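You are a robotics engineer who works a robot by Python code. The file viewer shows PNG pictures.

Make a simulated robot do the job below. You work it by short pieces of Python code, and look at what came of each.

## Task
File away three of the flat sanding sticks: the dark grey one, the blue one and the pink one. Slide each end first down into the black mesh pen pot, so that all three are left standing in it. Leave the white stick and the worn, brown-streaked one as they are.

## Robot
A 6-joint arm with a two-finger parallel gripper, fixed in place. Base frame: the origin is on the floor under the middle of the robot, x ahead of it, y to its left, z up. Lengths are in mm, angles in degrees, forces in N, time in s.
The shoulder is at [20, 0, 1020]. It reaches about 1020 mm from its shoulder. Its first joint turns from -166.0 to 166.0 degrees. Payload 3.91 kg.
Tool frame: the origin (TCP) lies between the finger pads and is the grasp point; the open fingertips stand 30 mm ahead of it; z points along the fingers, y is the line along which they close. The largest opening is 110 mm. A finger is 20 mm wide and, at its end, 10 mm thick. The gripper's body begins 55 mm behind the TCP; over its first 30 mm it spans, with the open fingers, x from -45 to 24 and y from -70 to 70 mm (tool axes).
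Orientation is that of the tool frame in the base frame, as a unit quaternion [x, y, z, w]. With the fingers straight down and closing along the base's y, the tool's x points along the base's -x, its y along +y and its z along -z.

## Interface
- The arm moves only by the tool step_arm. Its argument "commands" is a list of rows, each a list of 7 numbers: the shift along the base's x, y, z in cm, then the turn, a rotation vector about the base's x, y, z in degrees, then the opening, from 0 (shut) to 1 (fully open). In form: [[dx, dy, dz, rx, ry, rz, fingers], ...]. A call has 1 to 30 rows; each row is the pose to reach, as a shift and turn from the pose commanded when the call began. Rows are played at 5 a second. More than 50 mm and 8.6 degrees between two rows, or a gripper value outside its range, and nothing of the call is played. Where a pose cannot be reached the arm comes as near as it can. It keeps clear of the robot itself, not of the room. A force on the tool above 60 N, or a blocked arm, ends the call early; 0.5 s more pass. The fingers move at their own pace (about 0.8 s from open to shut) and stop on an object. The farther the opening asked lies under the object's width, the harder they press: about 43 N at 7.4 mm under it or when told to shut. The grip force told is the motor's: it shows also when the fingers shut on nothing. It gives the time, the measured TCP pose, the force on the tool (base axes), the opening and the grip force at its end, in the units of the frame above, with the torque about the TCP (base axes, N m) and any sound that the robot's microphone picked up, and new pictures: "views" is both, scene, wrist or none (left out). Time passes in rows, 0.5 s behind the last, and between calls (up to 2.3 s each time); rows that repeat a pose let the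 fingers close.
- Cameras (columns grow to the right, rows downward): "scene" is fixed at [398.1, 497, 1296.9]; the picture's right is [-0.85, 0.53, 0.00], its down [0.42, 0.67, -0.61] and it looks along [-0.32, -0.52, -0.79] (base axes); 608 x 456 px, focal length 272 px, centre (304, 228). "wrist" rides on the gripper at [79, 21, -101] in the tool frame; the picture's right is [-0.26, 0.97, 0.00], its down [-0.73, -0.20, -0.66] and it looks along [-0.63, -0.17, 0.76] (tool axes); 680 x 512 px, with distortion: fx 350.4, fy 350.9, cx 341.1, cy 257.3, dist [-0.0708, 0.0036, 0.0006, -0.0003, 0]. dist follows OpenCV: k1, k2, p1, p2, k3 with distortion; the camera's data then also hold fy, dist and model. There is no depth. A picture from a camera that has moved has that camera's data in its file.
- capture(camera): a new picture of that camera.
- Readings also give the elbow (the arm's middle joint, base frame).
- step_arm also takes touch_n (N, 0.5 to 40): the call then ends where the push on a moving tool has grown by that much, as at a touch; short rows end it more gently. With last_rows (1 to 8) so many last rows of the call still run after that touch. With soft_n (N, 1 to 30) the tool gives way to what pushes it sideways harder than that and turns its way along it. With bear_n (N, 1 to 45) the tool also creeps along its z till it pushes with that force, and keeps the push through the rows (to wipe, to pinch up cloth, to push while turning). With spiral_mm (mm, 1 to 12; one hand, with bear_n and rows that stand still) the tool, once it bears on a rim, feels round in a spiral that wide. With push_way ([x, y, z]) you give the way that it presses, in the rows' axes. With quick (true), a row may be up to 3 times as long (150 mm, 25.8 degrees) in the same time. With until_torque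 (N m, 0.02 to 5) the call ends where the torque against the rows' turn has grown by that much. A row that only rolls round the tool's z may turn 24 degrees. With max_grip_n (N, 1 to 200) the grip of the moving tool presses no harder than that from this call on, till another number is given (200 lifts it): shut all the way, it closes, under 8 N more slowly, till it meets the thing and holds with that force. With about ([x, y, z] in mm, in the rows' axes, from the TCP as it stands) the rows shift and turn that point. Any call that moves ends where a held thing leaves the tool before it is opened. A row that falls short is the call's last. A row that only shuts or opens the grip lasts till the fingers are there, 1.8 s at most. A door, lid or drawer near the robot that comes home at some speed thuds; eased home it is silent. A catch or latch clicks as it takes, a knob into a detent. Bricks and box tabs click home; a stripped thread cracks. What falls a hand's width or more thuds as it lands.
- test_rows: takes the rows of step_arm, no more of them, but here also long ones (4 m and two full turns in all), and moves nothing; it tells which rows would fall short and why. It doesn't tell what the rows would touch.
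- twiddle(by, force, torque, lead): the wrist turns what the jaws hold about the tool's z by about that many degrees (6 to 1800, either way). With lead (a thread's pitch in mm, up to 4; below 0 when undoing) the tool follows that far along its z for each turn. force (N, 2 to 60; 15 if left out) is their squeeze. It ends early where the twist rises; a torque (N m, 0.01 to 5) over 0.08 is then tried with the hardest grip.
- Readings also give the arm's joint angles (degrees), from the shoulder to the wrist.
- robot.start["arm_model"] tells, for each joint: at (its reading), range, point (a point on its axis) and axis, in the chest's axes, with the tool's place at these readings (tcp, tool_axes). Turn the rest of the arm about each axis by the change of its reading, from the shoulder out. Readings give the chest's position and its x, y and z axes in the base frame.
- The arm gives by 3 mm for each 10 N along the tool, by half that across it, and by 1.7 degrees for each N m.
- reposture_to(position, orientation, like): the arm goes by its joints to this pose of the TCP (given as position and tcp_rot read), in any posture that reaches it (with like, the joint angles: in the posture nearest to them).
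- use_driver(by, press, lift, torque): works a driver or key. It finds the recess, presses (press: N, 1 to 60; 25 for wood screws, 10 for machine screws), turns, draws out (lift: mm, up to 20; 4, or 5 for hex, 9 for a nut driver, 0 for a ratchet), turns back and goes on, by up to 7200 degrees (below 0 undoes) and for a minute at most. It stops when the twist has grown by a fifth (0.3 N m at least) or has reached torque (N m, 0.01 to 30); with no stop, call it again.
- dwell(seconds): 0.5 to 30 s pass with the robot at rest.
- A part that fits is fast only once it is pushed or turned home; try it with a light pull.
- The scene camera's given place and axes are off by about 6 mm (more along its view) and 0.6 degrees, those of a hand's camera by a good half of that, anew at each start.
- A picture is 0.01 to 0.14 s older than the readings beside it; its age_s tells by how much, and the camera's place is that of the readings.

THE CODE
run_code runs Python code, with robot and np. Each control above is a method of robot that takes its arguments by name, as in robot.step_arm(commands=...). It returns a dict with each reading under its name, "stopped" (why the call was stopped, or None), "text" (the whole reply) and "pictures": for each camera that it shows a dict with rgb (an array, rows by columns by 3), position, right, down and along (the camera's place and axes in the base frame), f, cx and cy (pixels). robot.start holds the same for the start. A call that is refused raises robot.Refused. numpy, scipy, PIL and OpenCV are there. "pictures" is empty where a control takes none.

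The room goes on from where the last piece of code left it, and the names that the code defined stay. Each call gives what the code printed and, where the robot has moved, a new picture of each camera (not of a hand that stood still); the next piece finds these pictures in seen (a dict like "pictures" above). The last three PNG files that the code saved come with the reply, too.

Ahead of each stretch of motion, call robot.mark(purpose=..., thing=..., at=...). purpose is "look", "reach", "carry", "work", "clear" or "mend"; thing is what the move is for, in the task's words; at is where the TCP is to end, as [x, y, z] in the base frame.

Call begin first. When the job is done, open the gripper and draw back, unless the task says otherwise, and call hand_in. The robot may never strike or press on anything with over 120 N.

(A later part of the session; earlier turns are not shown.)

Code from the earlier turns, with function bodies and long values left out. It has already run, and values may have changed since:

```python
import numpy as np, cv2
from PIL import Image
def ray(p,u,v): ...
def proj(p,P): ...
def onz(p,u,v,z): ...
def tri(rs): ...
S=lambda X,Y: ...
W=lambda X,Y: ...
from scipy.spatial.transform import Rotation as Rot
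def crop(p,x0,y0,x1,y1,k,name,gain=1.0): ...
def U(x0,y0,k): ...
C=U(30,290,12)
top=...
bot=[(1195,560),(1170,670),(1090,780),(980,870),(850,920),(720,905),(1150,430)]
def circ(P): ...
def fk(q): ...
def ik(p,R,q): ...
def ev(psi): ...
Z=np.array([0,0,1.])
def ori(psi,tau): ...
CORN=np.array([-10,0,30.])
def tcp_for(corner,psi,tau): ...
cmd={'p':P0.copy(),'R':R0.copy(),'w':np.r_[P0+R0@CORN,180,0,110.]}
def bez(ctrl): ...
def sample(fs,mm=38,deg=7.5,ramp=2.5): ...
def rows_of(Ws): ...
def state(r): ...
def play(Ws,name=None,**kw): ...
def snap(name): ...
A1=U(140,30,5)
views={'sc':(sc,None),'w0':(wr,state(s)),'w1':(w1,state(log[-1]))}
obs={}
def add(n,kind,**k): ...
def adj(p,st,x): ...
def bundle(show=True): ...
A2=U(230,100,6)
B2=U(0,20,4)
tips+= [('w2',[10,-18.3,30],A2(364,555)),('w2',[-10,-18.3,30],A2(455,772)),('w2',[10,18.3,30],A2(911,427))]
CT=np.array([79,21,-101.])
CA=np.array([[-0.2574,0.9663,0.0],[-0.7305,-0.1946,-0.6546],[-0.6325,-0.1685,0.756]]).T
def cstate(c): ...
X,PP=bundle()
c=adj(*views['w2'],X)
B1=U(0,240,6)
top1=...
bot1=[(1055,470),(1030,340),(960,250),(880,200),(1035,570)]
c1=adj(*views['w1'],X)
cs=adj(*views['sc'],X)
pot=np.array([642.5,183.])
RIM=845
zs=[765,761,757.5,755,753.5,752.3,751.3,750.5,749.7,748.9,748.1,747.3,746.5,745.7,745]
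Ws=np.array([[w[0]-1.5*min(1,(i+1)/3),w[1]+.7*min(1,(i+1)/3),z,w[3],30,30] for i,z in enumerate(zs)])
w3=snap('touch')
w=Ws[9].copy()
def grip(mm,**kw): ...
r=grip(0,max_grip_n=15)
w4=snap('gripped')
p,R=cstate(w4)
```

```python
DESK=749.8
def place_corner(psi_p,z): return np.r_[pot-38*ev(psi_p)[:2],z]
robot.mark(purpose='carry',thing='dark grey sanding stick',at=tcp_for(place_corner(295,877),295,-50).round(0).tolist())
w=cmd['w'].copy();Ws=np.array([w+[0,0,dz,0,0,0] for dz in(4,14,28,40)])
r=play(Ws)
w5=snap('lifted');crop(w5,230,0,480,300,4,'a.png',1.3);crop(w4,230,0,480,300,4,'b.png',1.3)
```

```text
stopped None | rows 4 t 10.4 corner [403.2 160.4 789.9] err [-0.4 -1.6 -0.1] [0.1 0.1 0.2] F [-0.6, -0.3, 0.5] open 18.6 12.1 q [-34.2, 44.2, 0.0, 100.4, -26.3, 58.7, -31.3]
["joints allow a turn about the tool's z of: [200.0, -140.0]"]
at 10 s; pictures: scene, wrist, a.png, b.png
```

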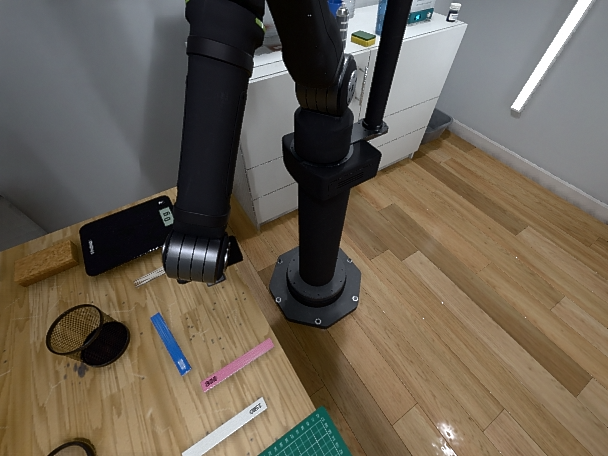

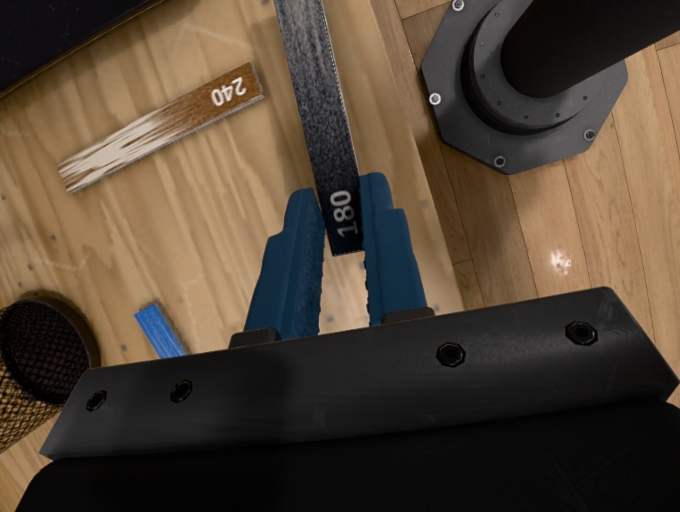

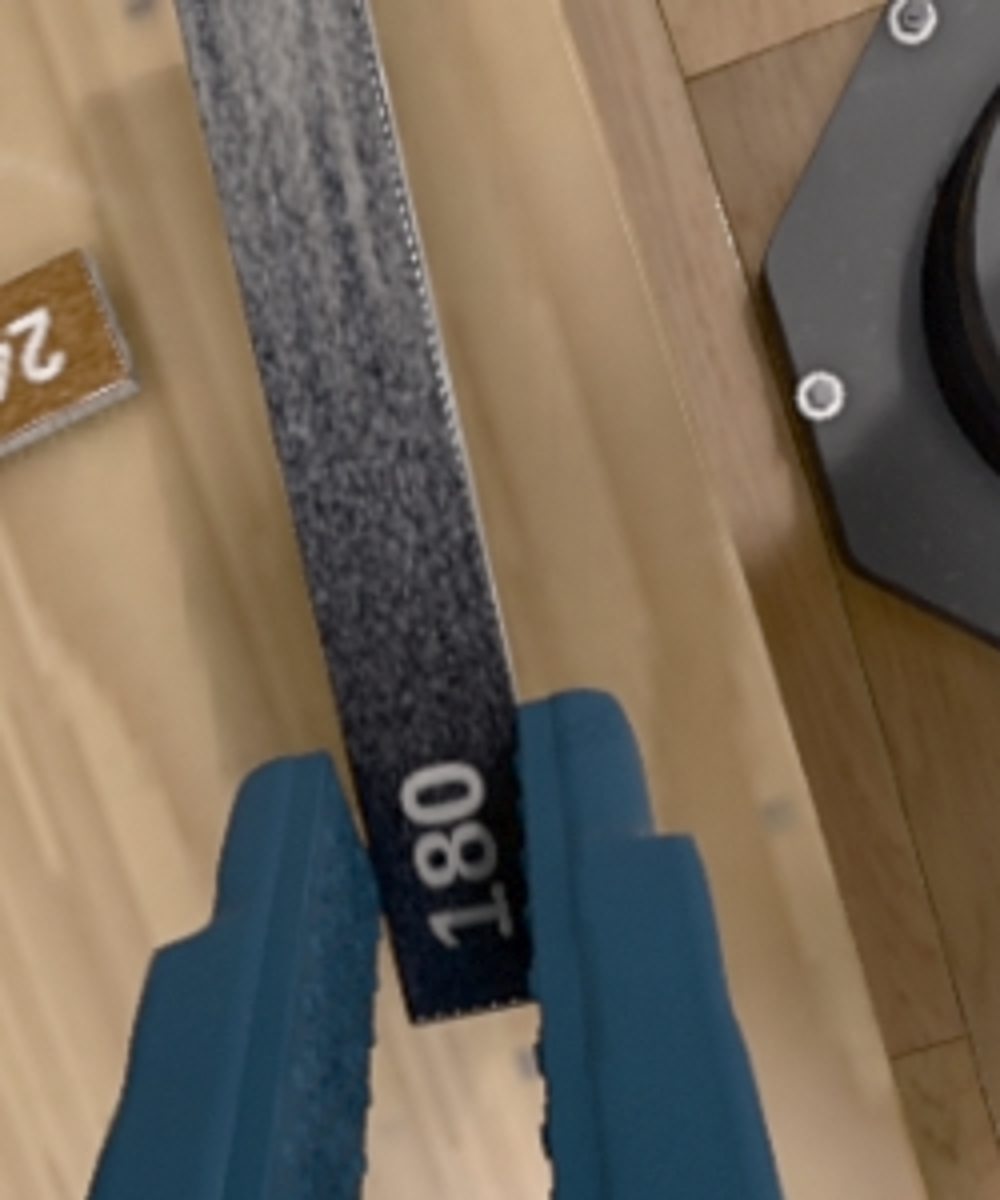

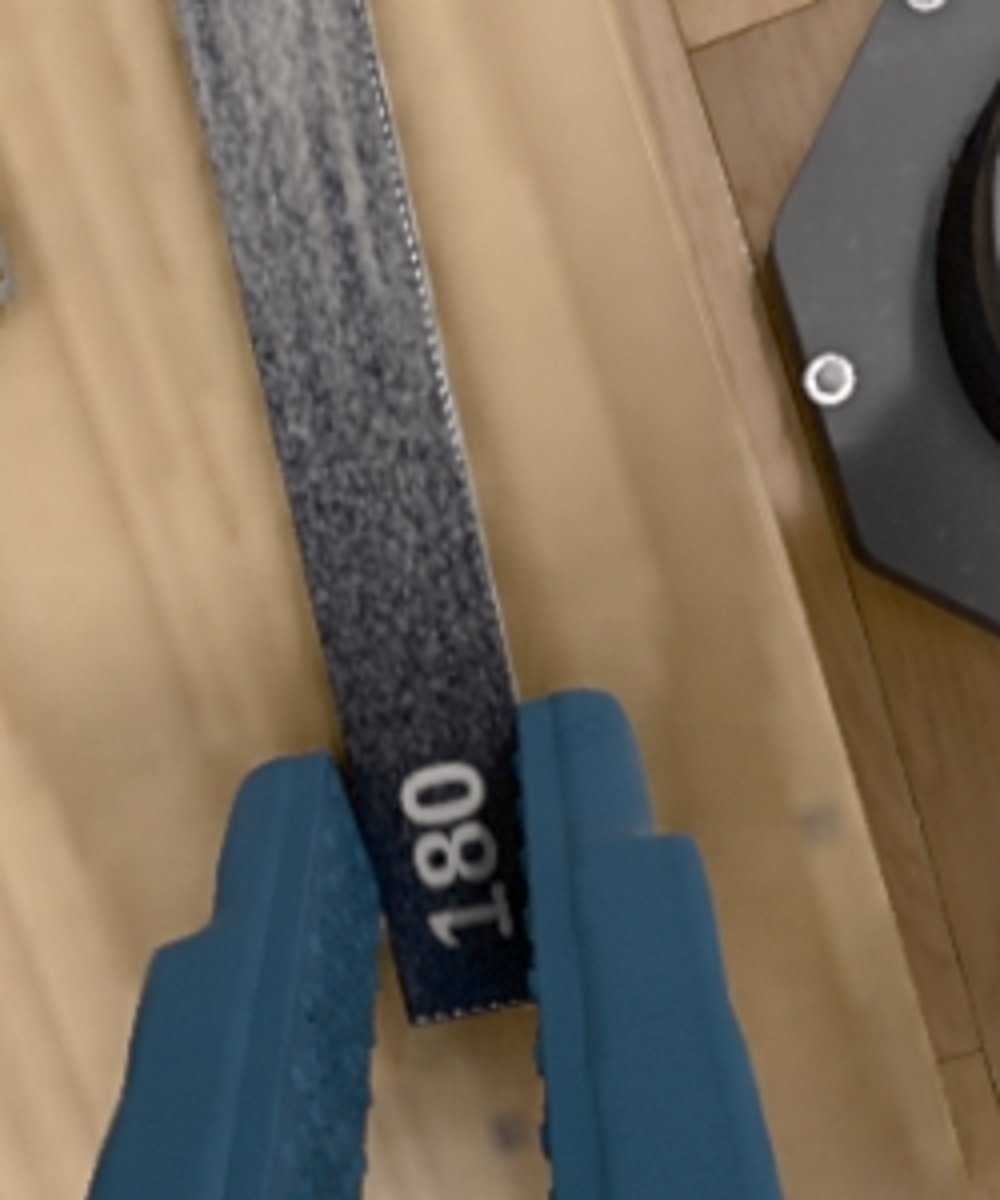

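```python
FOOT=CORN+125*np.array([np.cos(np.pi/6),0,np.sin(np.pi/6)])
def foot(w): return tcp_for(w[:3],w[3],w[4])+ori(w[3],w[4])@FOOT
TP=-51.5
def carry_path(psi_p,zc=990,lift=0):
    a=cmd['w'].copy();b=np.r_[pot-31*ev(psi_p)[:2],zc,psi_p,TP,0]
    c1=a+[0,0,110+lift,0,0,0];c1[:2]+=(0 if lift else .1)*(b-a)[:2];c1[3:5]+=(.1 if lift else .25)*(b-a)[3:5]
    c2=a+.65*(b-a);c2[2]=zc+25;c2[3:5]=a[3:5]+.7*(b-a)[3:5]
    Ws=sample(bez([a,c1,c2,b]),mm=36,deg=7)
    for w in Ws:
        f=foot(w);print(w,'foot',f,'from pot',round(np.linalg.norm(f[:2]-pot)))
    return Ws
Ws=carry_path(298)
t=robot.test_rows(commands=rows_of(Ws))['text'];print(t)
assert 'every row' in t and all(foot(w)[2]>RIM+15 or np.linalg.norm(foot(w)[:2]-pot)>75 for w in Ws)
r=play(Ws)
w6=snap('over pot');s6=robot.capture(camera='scene')['pictures']['scene']
def overlay(c,box,k,name,w=None,gain=1.4):
    x0,y0,x1,y1=box;im=(np.clip(c['rgb'][y0:y1,x0:x1]/255,0,1)**(1/gain)*255).astype(np.uint8)
    im=cv2.resize(im,None,fx=k,fy=k,interpolation=cv2.INTER_CUBIC)
    def dots(P,col):
        for u,v in proj(c,np.array(P)):
            cv2.circle(im,(int((u-x0+.5)*k),int((v-y0+.5)*k)),3,col,-1)
    dots([np.r_[pot+39.7*ev(a)[:2],z] for a in range(0,360,15) for z in(RIM,DESK)],(0,255,0))
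    if w is not None:
        R=ori(w[3],w[4]);p=tcp_for(w[:3],w[3],w[4])
        dots([p+R@(CORN+t*(FOOT-CORN)+[0,sy,0]) for t in(-.112,0,.25,.5,.75,1) for sy in(-9,9)],(255,0,0))
    Image.fromarray(im).save(name)
overlay(adj(s6,None,X),(0,190,200,390),6,'a.png',cmd['w'])
```

```text
[406.2 162.5 801.  264.7  27.9   0. ] foot [394.7  38.1 796.4] from pot 287
[412.7 163.9 821.6 266.5  23.7   0. ] foot [405.   39.9 807.9] from pot 277
[424.9 166.5 849.5 269.1  17.5   0. ] foot [423.   44.5 822.4] from pot 260
[439.3 169.6 874.7 271.7  11.2   0. ] foot [442.8  51.4 834.4] from pot 239
[455.1 173.1 897.4 274.4   4.9   0. ] foot [463.7  60.2 844.4] from pot 217
[472.1 176.7 917.9 277.   -1.3   0. ] foot [485.1  70.8 852.9] from pot 193
[490.  180.6 936.3 279.6  -7.6   0. ] foot [506.6  83.  860. ] from pot 169
[508.6 184.6 952.4 282.2 -13.9   0. ] foot [527.7  96.6 865.8] from pot 144
[527.8 188.8 966.3 284.9 -20.2   0. ] foot [548.3 111.3 870.4] from pot 118
[547.4 193.  977.8 287.5 -26.4   0. ] foot [568.2 127.  873.6] from pot 93
[567.3 197.3 986.4 290.1 -32.7   0. ] foot [587.  143.4 875.3] from pot 68
[587.5 201.6 991.9 292.7 -39.    0. ] foot [604.8 160.2 875.2] from pot 44
[607.7 206.  993.4 295.4 -45.2   0. ] foot [621.4 177.2 872.5] from pot 22
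[621.2 208.9 991.8 297.1 -49.4   0. ] foot [631.7 188.5 868.9] from pot 12
[627.9 210.4 990.  298.  -51.5   0. ] foot [636.6 194.1 866.4] from pot 13
every row is in reach
stopped None | rows 15 t 13.9 corner [628.6 210.  991.8] err [ 0.6 -0.3  2. ] [-0.3 -0.2 -0.1] F [0.3, -0.2, -0.3] open 18.6 12.9 q [-3.5, 55.2, 0.0, 52.9, 45.5, 96.4, -119.5]
["joints allow a turn about the tool's z of: [290.0, -50.0]"]
at 14 s; pictures: scene, wrist, a.png
```

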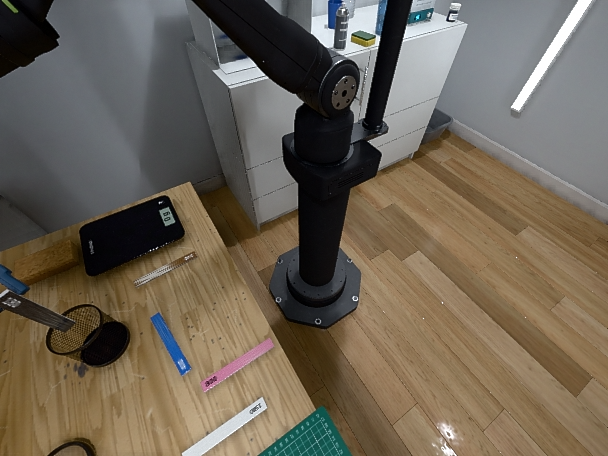

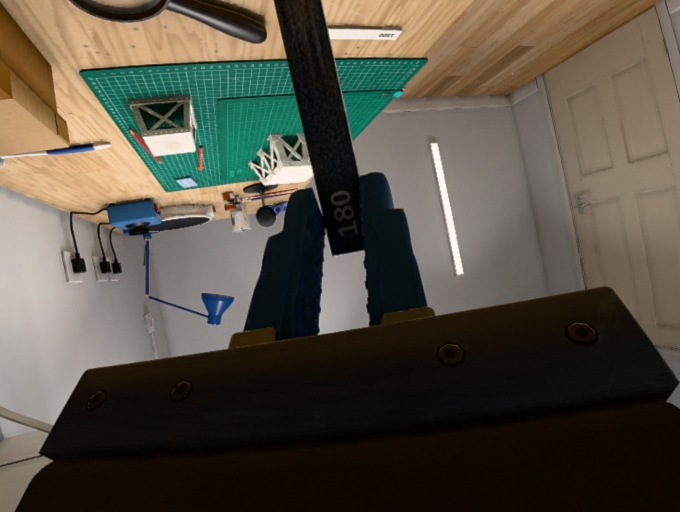

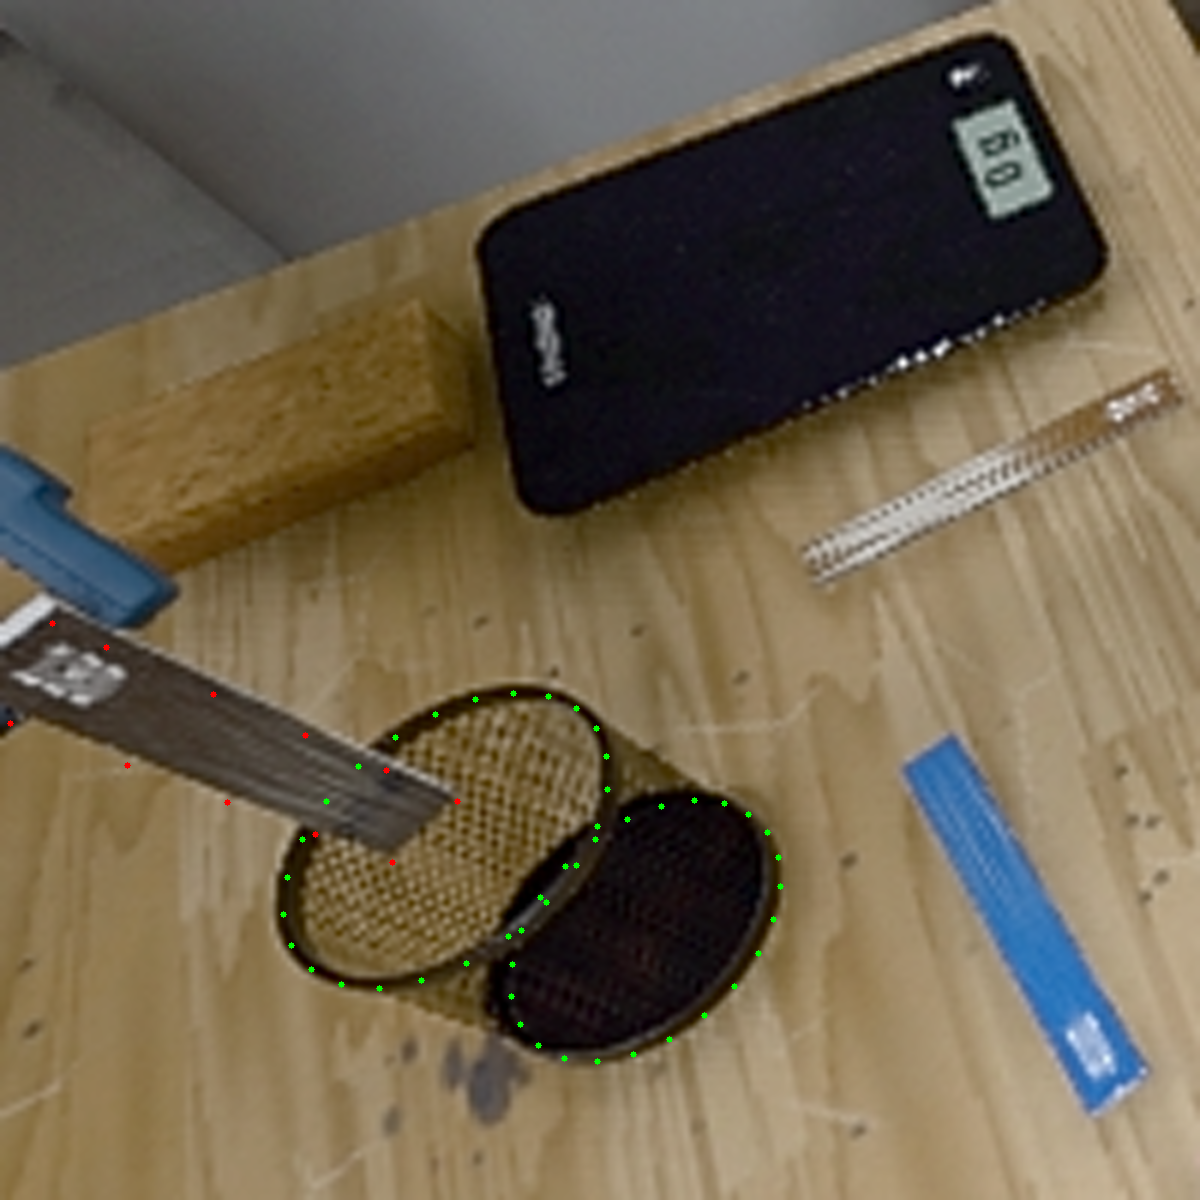

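```python
a=cmd['w'].copy();b=np.r_[pot-37*ev(298)[:2],885,298,TP,0]
r=play(sample(bez([a,b]),mm=20))
w7=snap('in pot');s7=robot.capture(camera='scene')['pictures']['scene']
overlay(adj(s7,None,X),(10,270,150,390),9,'a.png',cmd['w'])
overlay(adj(w7,cstate(w7),X),(130,0,510,300),4,'b.png',cmd['w'],1.8)
p,R=cstate(w7);print(p+R@CORN,p+R@FOOT)
```

```text
stopped None | rows 8 t 15.9 corner [626.  215.7 885.7] err [0.8 0.1 0.9] [-0.3 -0.  -0. ] F [0.8, 0.9, -0.3] open 18.6 12.7 q [-4.0, 62.4, 0.0, 55.9, 45.4, 89.0, -126.3]
["joints allow a turn about the tool's z of: [290.0, -40.0]"]
[625.9 216.4 886. ] [634.6 199.7 762.4]
at 16 s; pictures: scene, wrist, a.png, b.png
```

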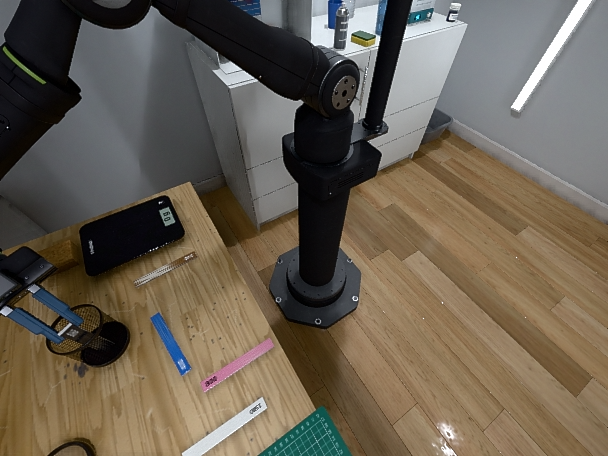

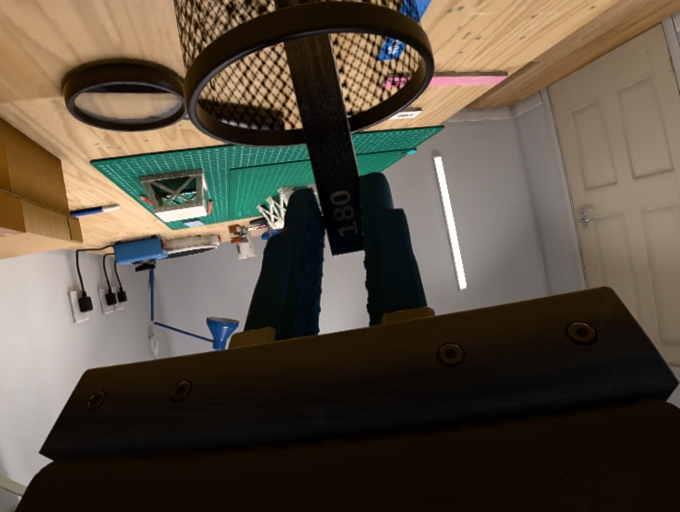

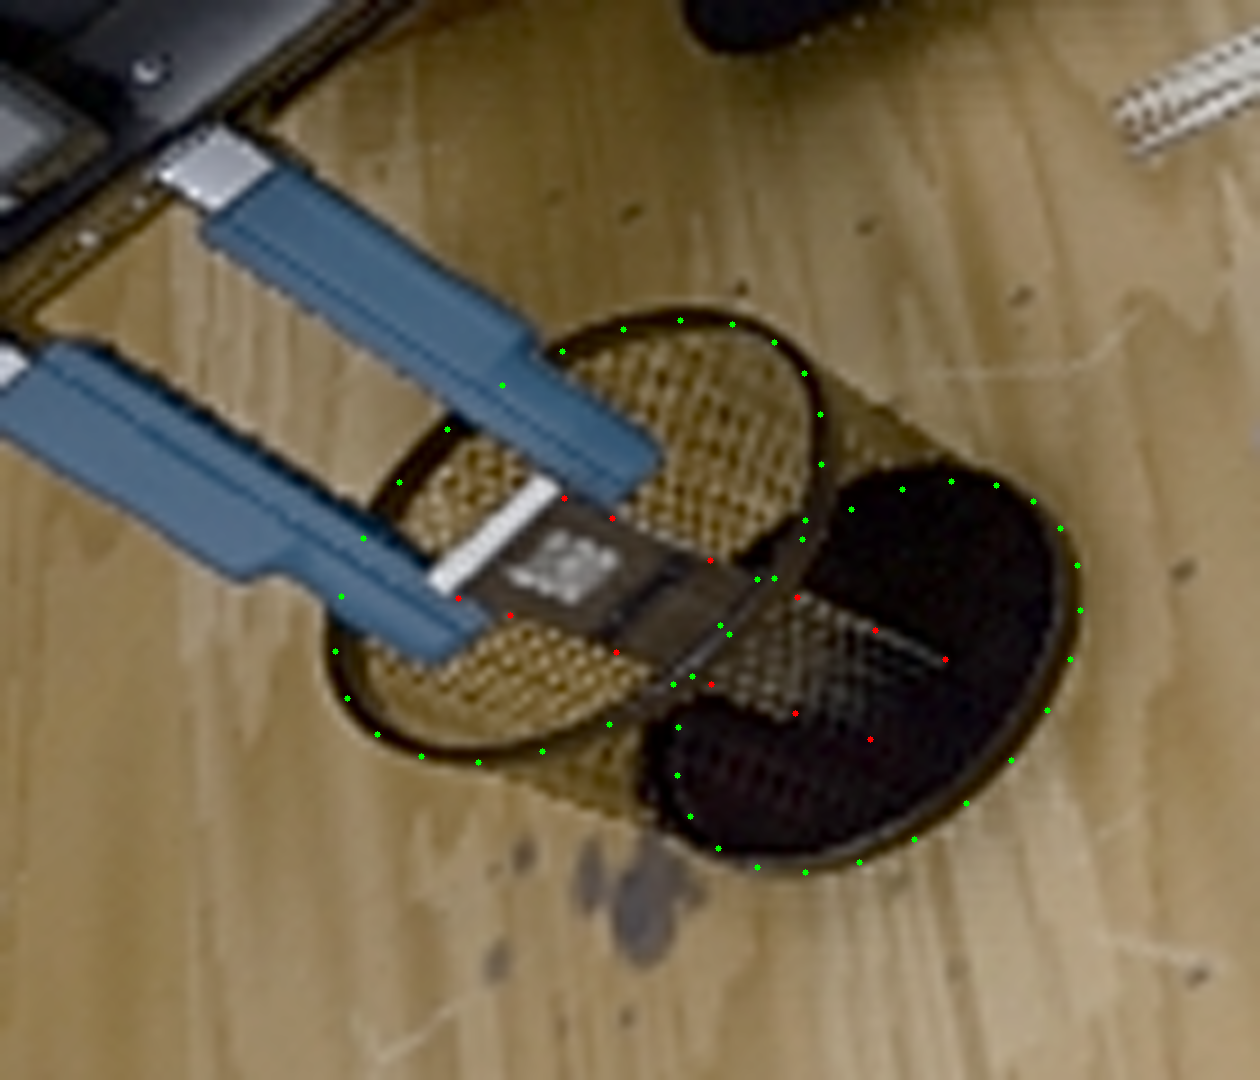

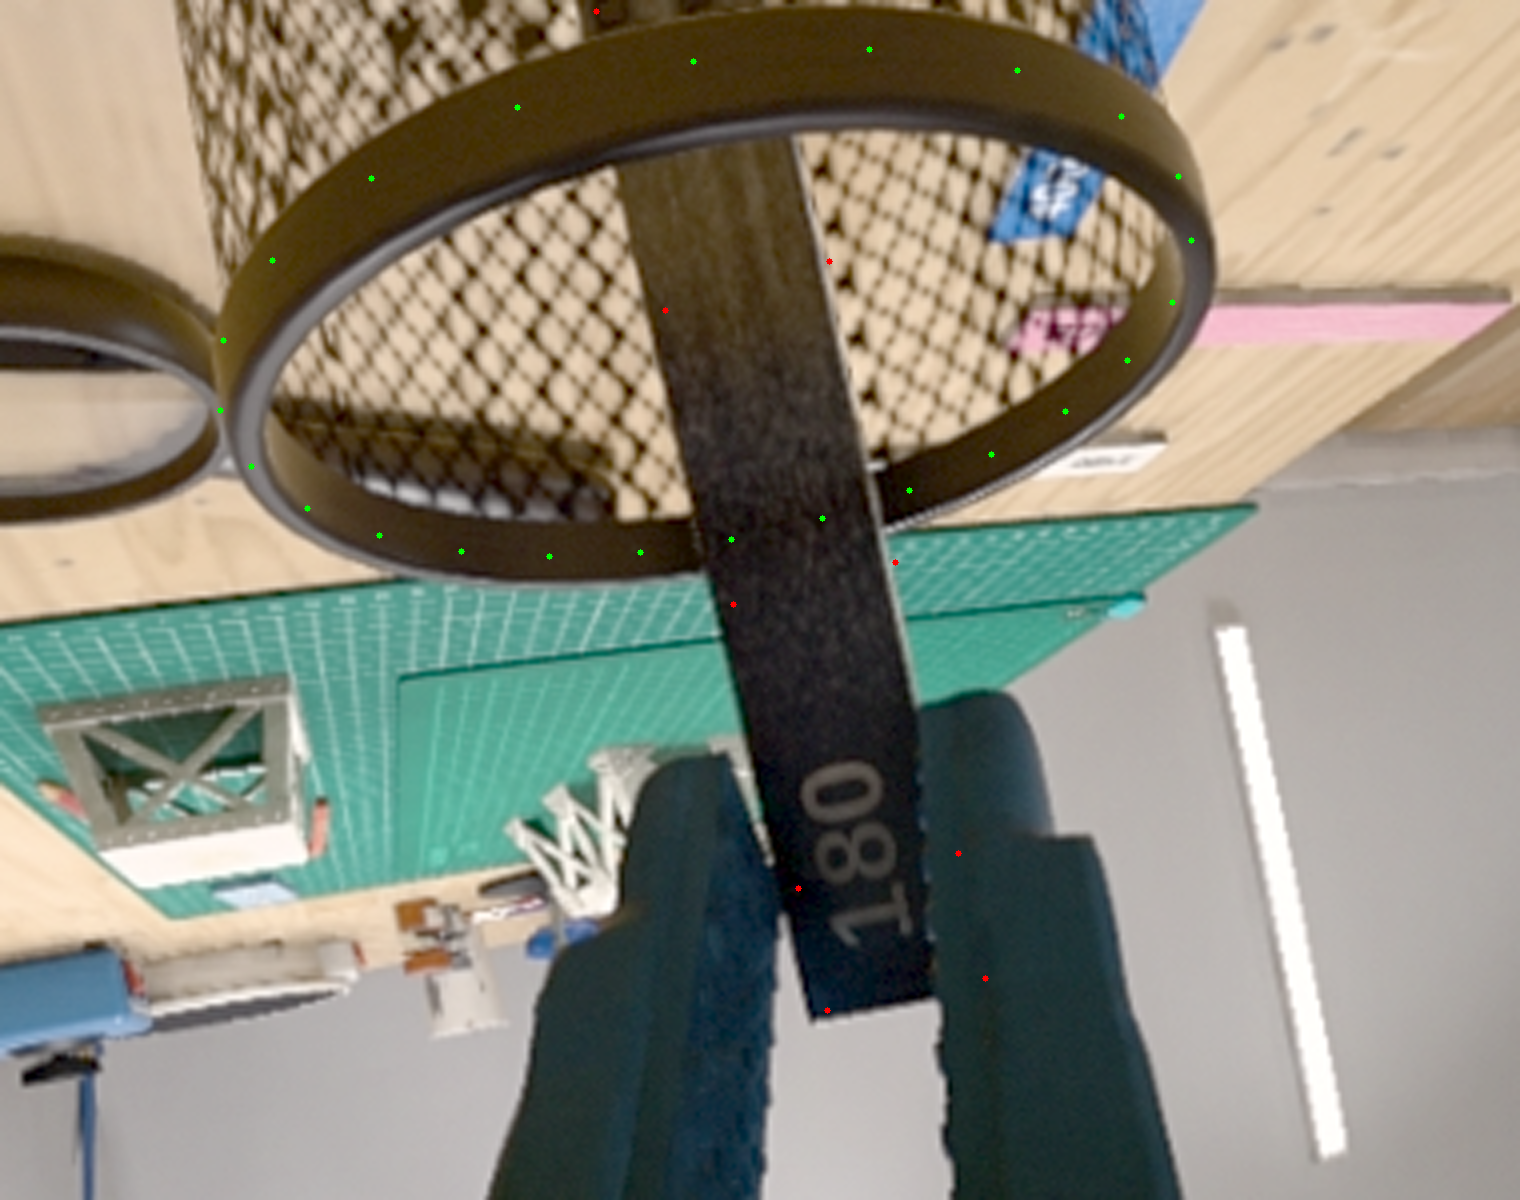

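```python
B7=U(130,0,4);c7=adj(w7,cstate(w7),X)
top7=[(800,122),(620,158),(450,228),(330,305),(255,400),(255,480),(330,548),(450,580),(600,585),(920,520),(1050,455),(1160,365),(1200,275),(1170,190),(1080,138),(950,115)]
for z in(843,845,847,849,851): print(z,circ(np.array([onz(c7,*B7(*q),z) for q in top7])),circ(np.array([onz(c1,*B1(*q),z) for q in top1])),circ(np.array([onz(cs,*C(*q),z) for q in top])))
```

```text
843 (array([637.6, 195.5]), np.float64(43.2), np.float64(0.64)) (array([645.6, 184.9]), np.float64(40.2), np.float64(0.44)) (array([644. , 179.6]), np.float64(39.7), np.float64(0.42))
845 (array([639. , 191.1]), np.float64(41.7), np.float64(0.61)) (array([642.8, 184.5]), np.float64(39.8), np.float64(0.44)) (array([642.9, 181. ]), np.float64(39.5), np.float64(0.42))
847 (array([640.5, 186.7]), np.float64(40.2), np.float64(0.59)) (array([640. , 184.2]), np.float64(39.4), np.float64(0.43)) (array([641.9, 182.4]), np.float64(39.4), np.float64(0.42))
849 (array([642. , 182.4]), np.float64(38.6), np.float64(0.57)) (array([637.2, 183.8]), np.float64(38.9), np.float64(0.43)) (array([640.8, 183.8]), np.float64(39.2), np.float64(0.41))
851 (array([643.4, 178. ]), np.float64(37.1), np.float64(0.55)) (array([634.5, 183.5]), np.float64(38.5), np.float64(0.42)) (array([639.7, 185.2]), np.float64(39.0), np.float64(0.41))
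at 16 s; pictures: none, as the robot has not moved
```

```python
pot=np.array([641.,184.]);RIM=848
def touch_path(Ws,n,**kw):
    w0=cmd['w'].copy();r=play(Ws,touch_n=n,**kw)
    c=snap('touch');p,R=cstate(c);print('corner by cam',p+R@CORN)
    if r['stopped']:
        z=(cmd['w'][2]+(p+R@CORN)[2])/2;Wa=np.vstack([w0,Ws])
        w=np.array([np.interp(-z,-Wa[:,2],Wa[:,k]) for k in range(6)])
        cmd.update(w=w,p=tcp_for(w[:3],w[3],w[4]),R=ori(w[3],w[4]))
    return r,c
a=cmd['w'].copy();xy=pot-38*ev(298)[:2]
zs=[882.5,880.5,879,878,877,876,875,874,873]
r,w8=touch_path(np.array([np.r_[a[:2]+(xy-a[:2])*min(1,(i+1)/3),z,298,TP,0] for i,z in enumerate(zs)]),2.0)
print(foot(cmd['w']))
s8=robot.capture(camera='scene')['pictures']['scene']
overlay(adj(s8,None,X),(10,270,150,390),9,'a.png',cmd['w'])
overlay(adj(w8,cstate(w8),X),(130,0,510,300),4,'b.png',cmd['w'],1.8)
```

```text
stopped stopped in row 6: the force on the tool changed by as much as was asked; the commanded pose now lies on the row's line, as far along as the tool got | rows 9 t 17.6 corner [624.3 218.2 879.1] err [0. 0. 0.] [0. 0. 0.] F [-0.4, 0.1, 0.2] open 18.6 12.4 q [-4.2, 62.7, 0.0, 56.5, 45.6, 88.2, -126.8]
["joints allow a turn about the tool's z of: [300.0, -40.0]", "stopped in row 6: the force on the tool changed by as much as was asked; the commanded pose now lies on the row's line, as far along as the tool got"]
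corner by cam [625.  218.9 878.2]
[631.8 201.2 755. ]
at 18 s; pictures: scene, wrist, a.png, b.png
```

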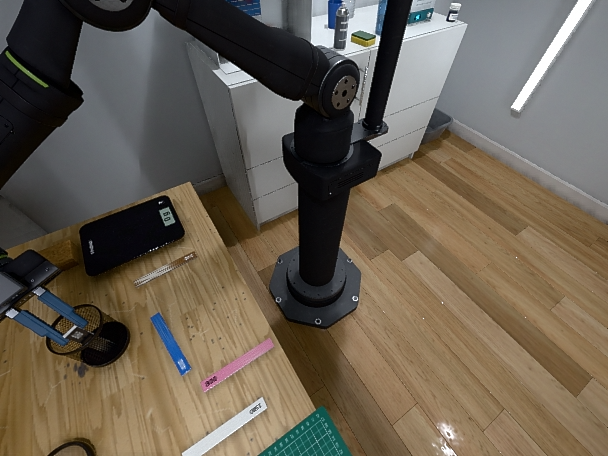

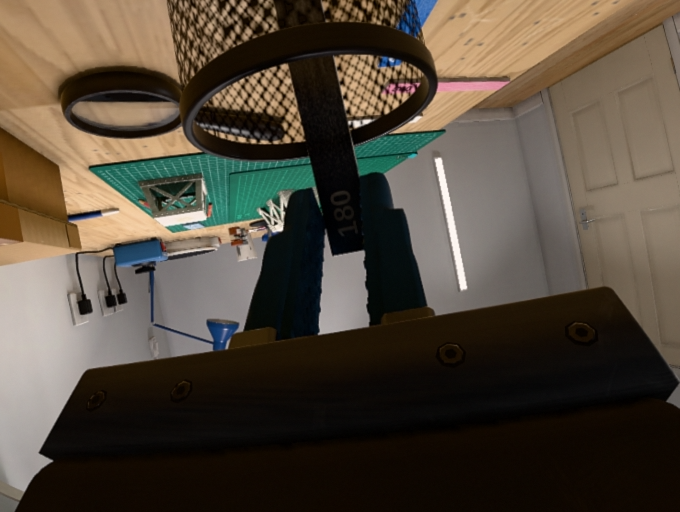

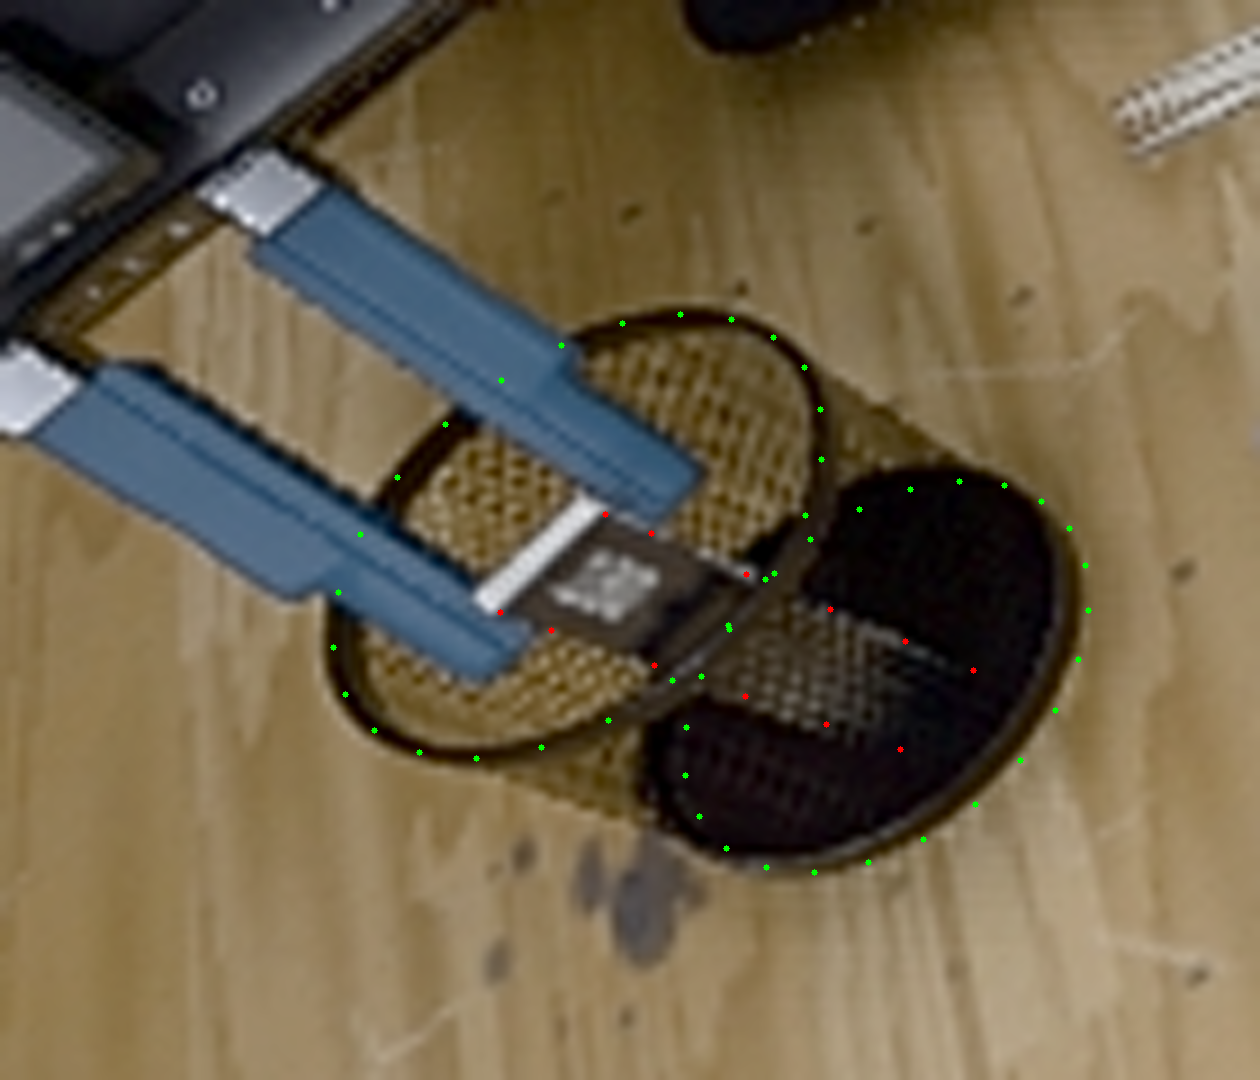

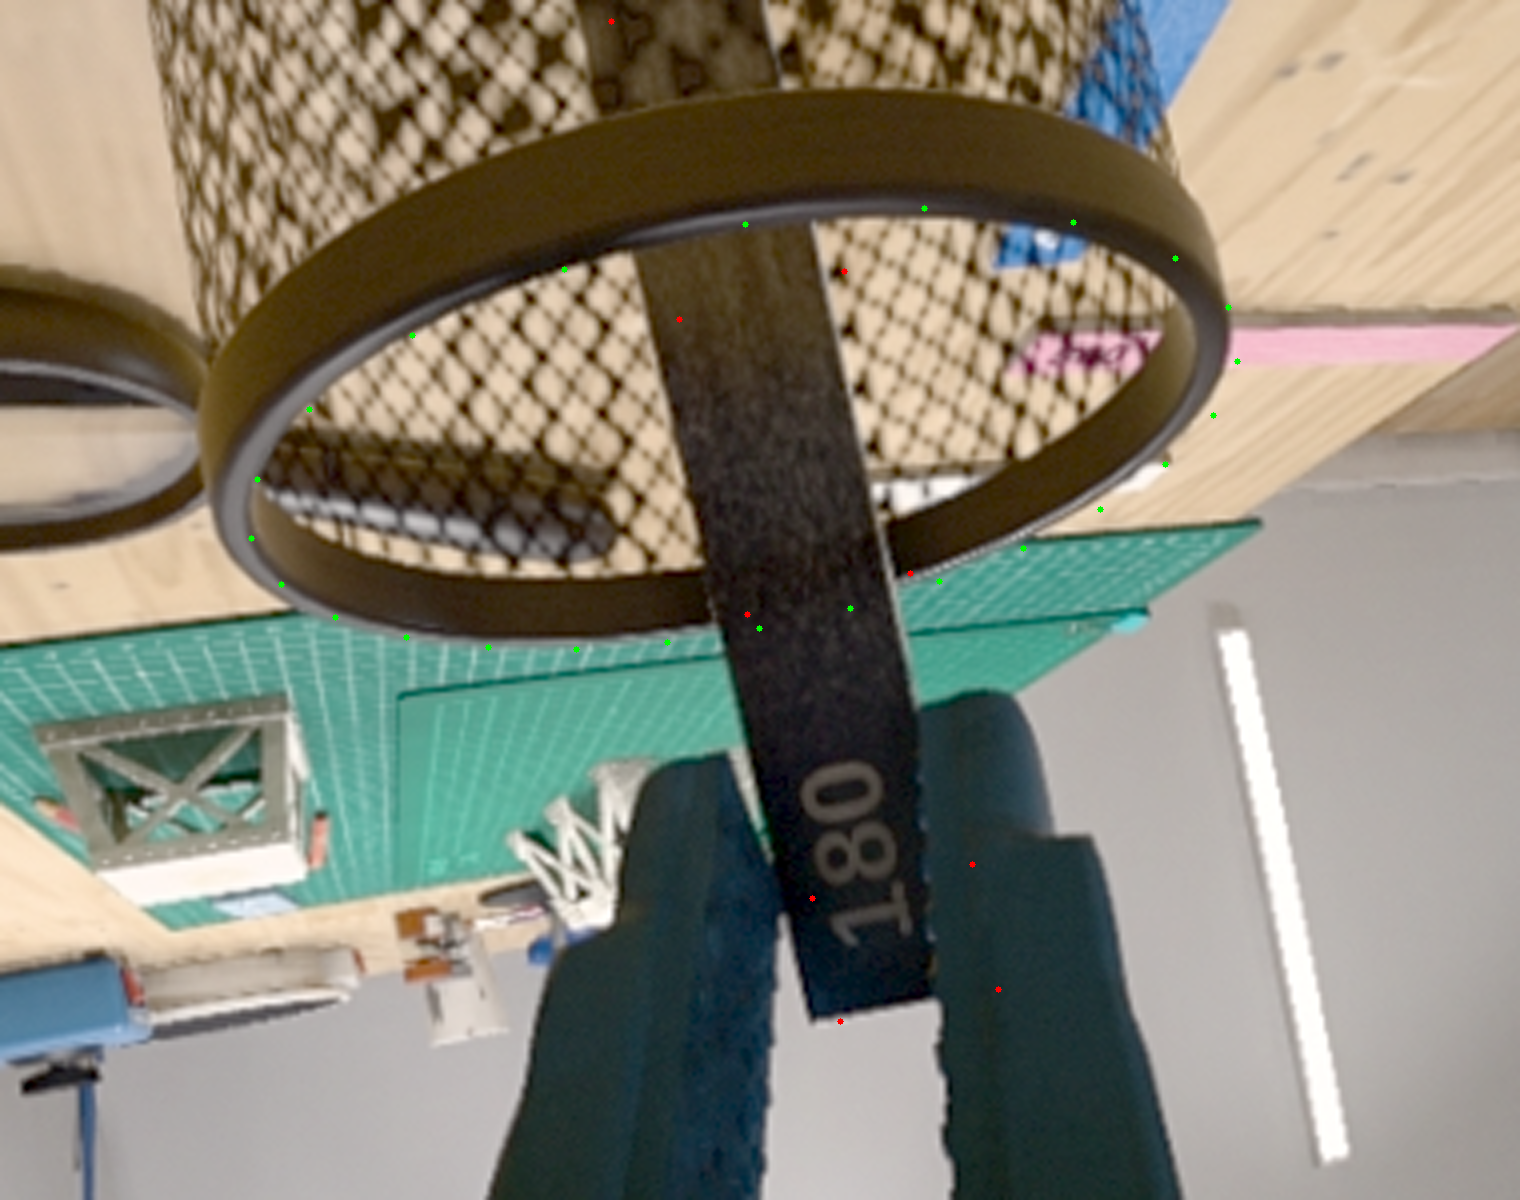

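```python
FLOORC=cmd['w'][2]
def release(thing,up=48,back=18,op=36):
    a=cmd['w'].copy();a[5]=op;e=ev(a[3])
    b=a.copy();b[:3]+=back*e+up*Z
    c=a.copy();c[:3]+=.8*back*e+.4*up*Z
    robot.mark(purpose='clear',thing=thing,at=tcp_for(b[:3],b[3],b[4]).round(0).tolist())
    return play(np.vstack([a,sample(bez([a,c,b]),mm=24,ramp=2)]))
r=release('dark grey sanding stick')
s9=robot.capture(camera='scene')['pictures']['scene'];crop(s9,10,270,150,390,9,'a.png',1.5)
```

```text
stopped None | rows 5 t 19.4 corner [631.5 200.5 926.7] err [-0.2 -1.1  0.2] [-0.3 -0.2 -0.1] F [-0.4, -0.3, -0.8] open 36.2 0.1 q [-2.8, 59.8, 0.0, 54.3, 44.9, 92.6, -124.2]
["joints allow a turn about the tool's z of: [290.0, -40.0]"]
at 19 s; pictures: scene, wrist, a.png
```

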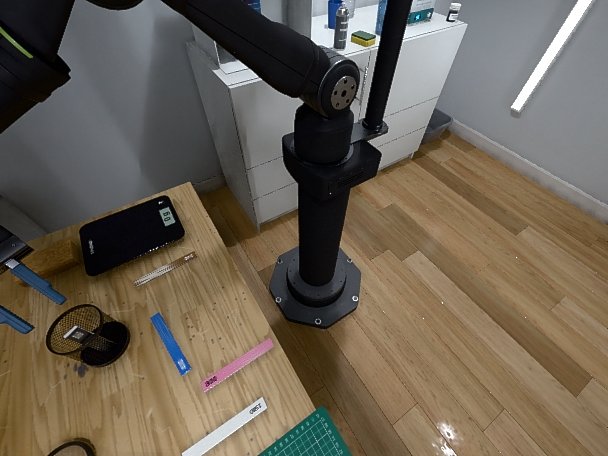

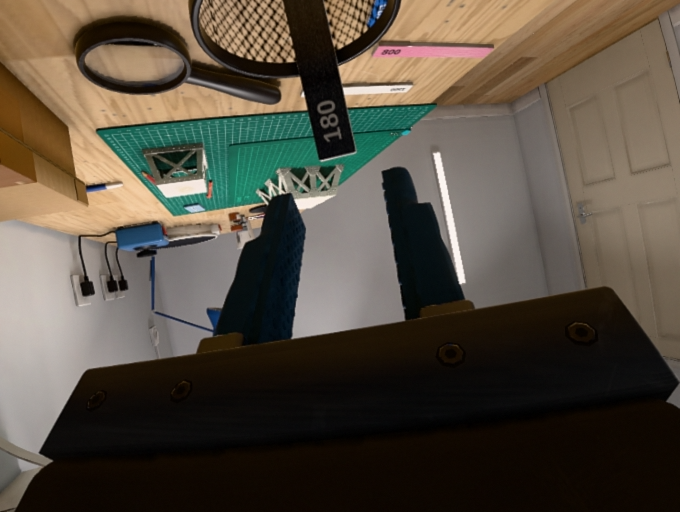

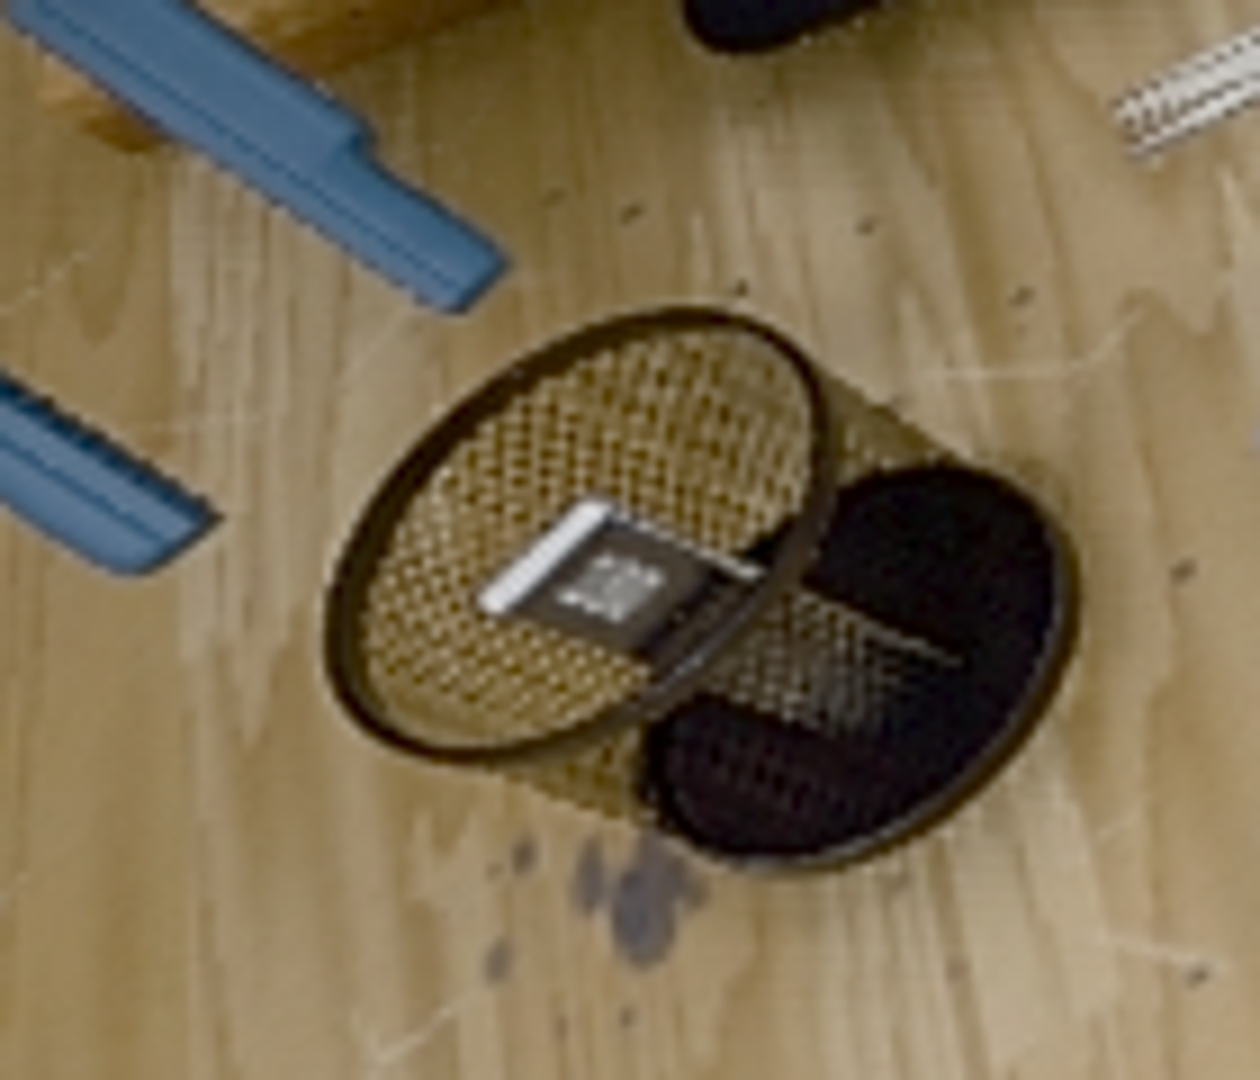

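```python
def boxd(P,lo,hi): return np.linalg.norm(np.maximum(0,np.maximum(np.array(lo)-P,P-np.array(hi))),axis=1)
placed=[298]
def obstacles():
    P=[np.r_[pot+41*ev(a)[:2],z] for a in range(0,360,15) for z in(RIM,820,790)]
    for ps in placed:
        for z in(860,875,893):
            for sy in(-9,0,9): P.append(np.r_[pot-(34.6+(z-RIM)*.17)*ev(ps)[:2]+sy*ev(ps+90)[:2],z])
    return np.array(P)
def clearance(w):
    R=ori(w[3],w[4]);P=(obstacles()-tcp_for(w[:3],w[3],w[4]))@R;h=max(w[5],18)/2+16
    return np.array([boxd(P,[-10,-h,-55],[10,h,30]).min(),boxd(P,[-48,-72,-200],[42,72,-55]).min(),np.linalg.norm(P-[88,23,-112],axis=1).min()-32])
bn=(PP['b3']+PP['b4'])/2;bf=(PP['b1']+PP['b2'])/2
psi=np.degrees(np.arctan2(*(bf-bn)[[1,0]]))%360;g=bn+14*ev(psi);print(g,psi)
a=cmd['w'].copy();b=np.array([g[0]-.7,g[1],768,psi,30,36])
c1=a+[-45,35,8,-8,38,0];c2=b+[0,0,115,2,-10,0]
Ws=sample(bez([a,c1,c2,b]),mm=36,deg=7.5)
for w in Ws: print(w,clearance(w))
t=robot.test_rows(commands=rows_of(Ws))['text'];print(t)
assert 'every row' in t and min(clearance(w).min() for w in Ws)>15
robot.mark(purpose='reach',thing='blue sanding stick',at=tcp_for([b[0],b[1],750],psi,30).round(0).tolist())
r=play(Ws)
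w10=snap('near blue');crop(w10,230,0,480,300,5,'a.png',1.2)
```

```text
[530.4 299.8 753.7] 279.2399479035697
[628.8 203.9 927.1 297.5 -49.1  36. ] [ 36.6 101.3 114.8]
[622.9 208.6 927.4 296.5 -44.3  36. ] [ 32.9 107.  119.3]
[613.9 216.3 926.8 294.9 -37.1  36. ] [ 27.5 112.5 126.7]
[604.5 224.6 924.5 293.3 -30.   36. ] [ 22.6 107.1 134.3]
[594.9 233.4 920.5 291.7 -22.8  36. ] [ 19.8 101.9 142.2]
[585.2 242.7 914.6 290.  -15.7  36. ] [ 20.2  96.7 137.8]
[575.3 252.4 906.4 288.3  -8.5  36. ] [ 26.3  91.5 132.2]
[565.4 262.3 895.5 286.6  -1.4  36. ] [ 36.1  86.2 127. ]
[555.6 272.3 881.1 284.9   5.8  36. ] [ 49.6  80.6 122.1]
[546.1 282.2 862.  283.2  12.9  36. ] [ 65.1  76.3 117.4]
[537.4 291.4 835.5 281.5  20.   36. ] [ 76.   74.9 112.1]
[531.6 297.8 802.5 280.1  26.   36. ] [ 85.1  80.1 105.9]
[529.9 299.6 779.6 279.5  28.9  36. ] [ 87.2  87.1 101.6]
[529.7 299.8 768.  279.2  30.   36. ] [88.4 91.2 99.5]
every row is in reach
stopped None | rows 14 t 22.5 corner [531.2 298.8 767.9] err [ 1.5 -0.9 -0.2] [-0.3 -0.   0.2] F [0.8, 1.0, 0.5] open 36.2 0.1 q [-39.5, 60.4, 0.0, 69.1, -27.6, 69.3, -45.6]
["joints allow a turn about the tool's z of: [210.0, -120.0]"]
at 23 s; pictures: scene, wrist, a.png
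```

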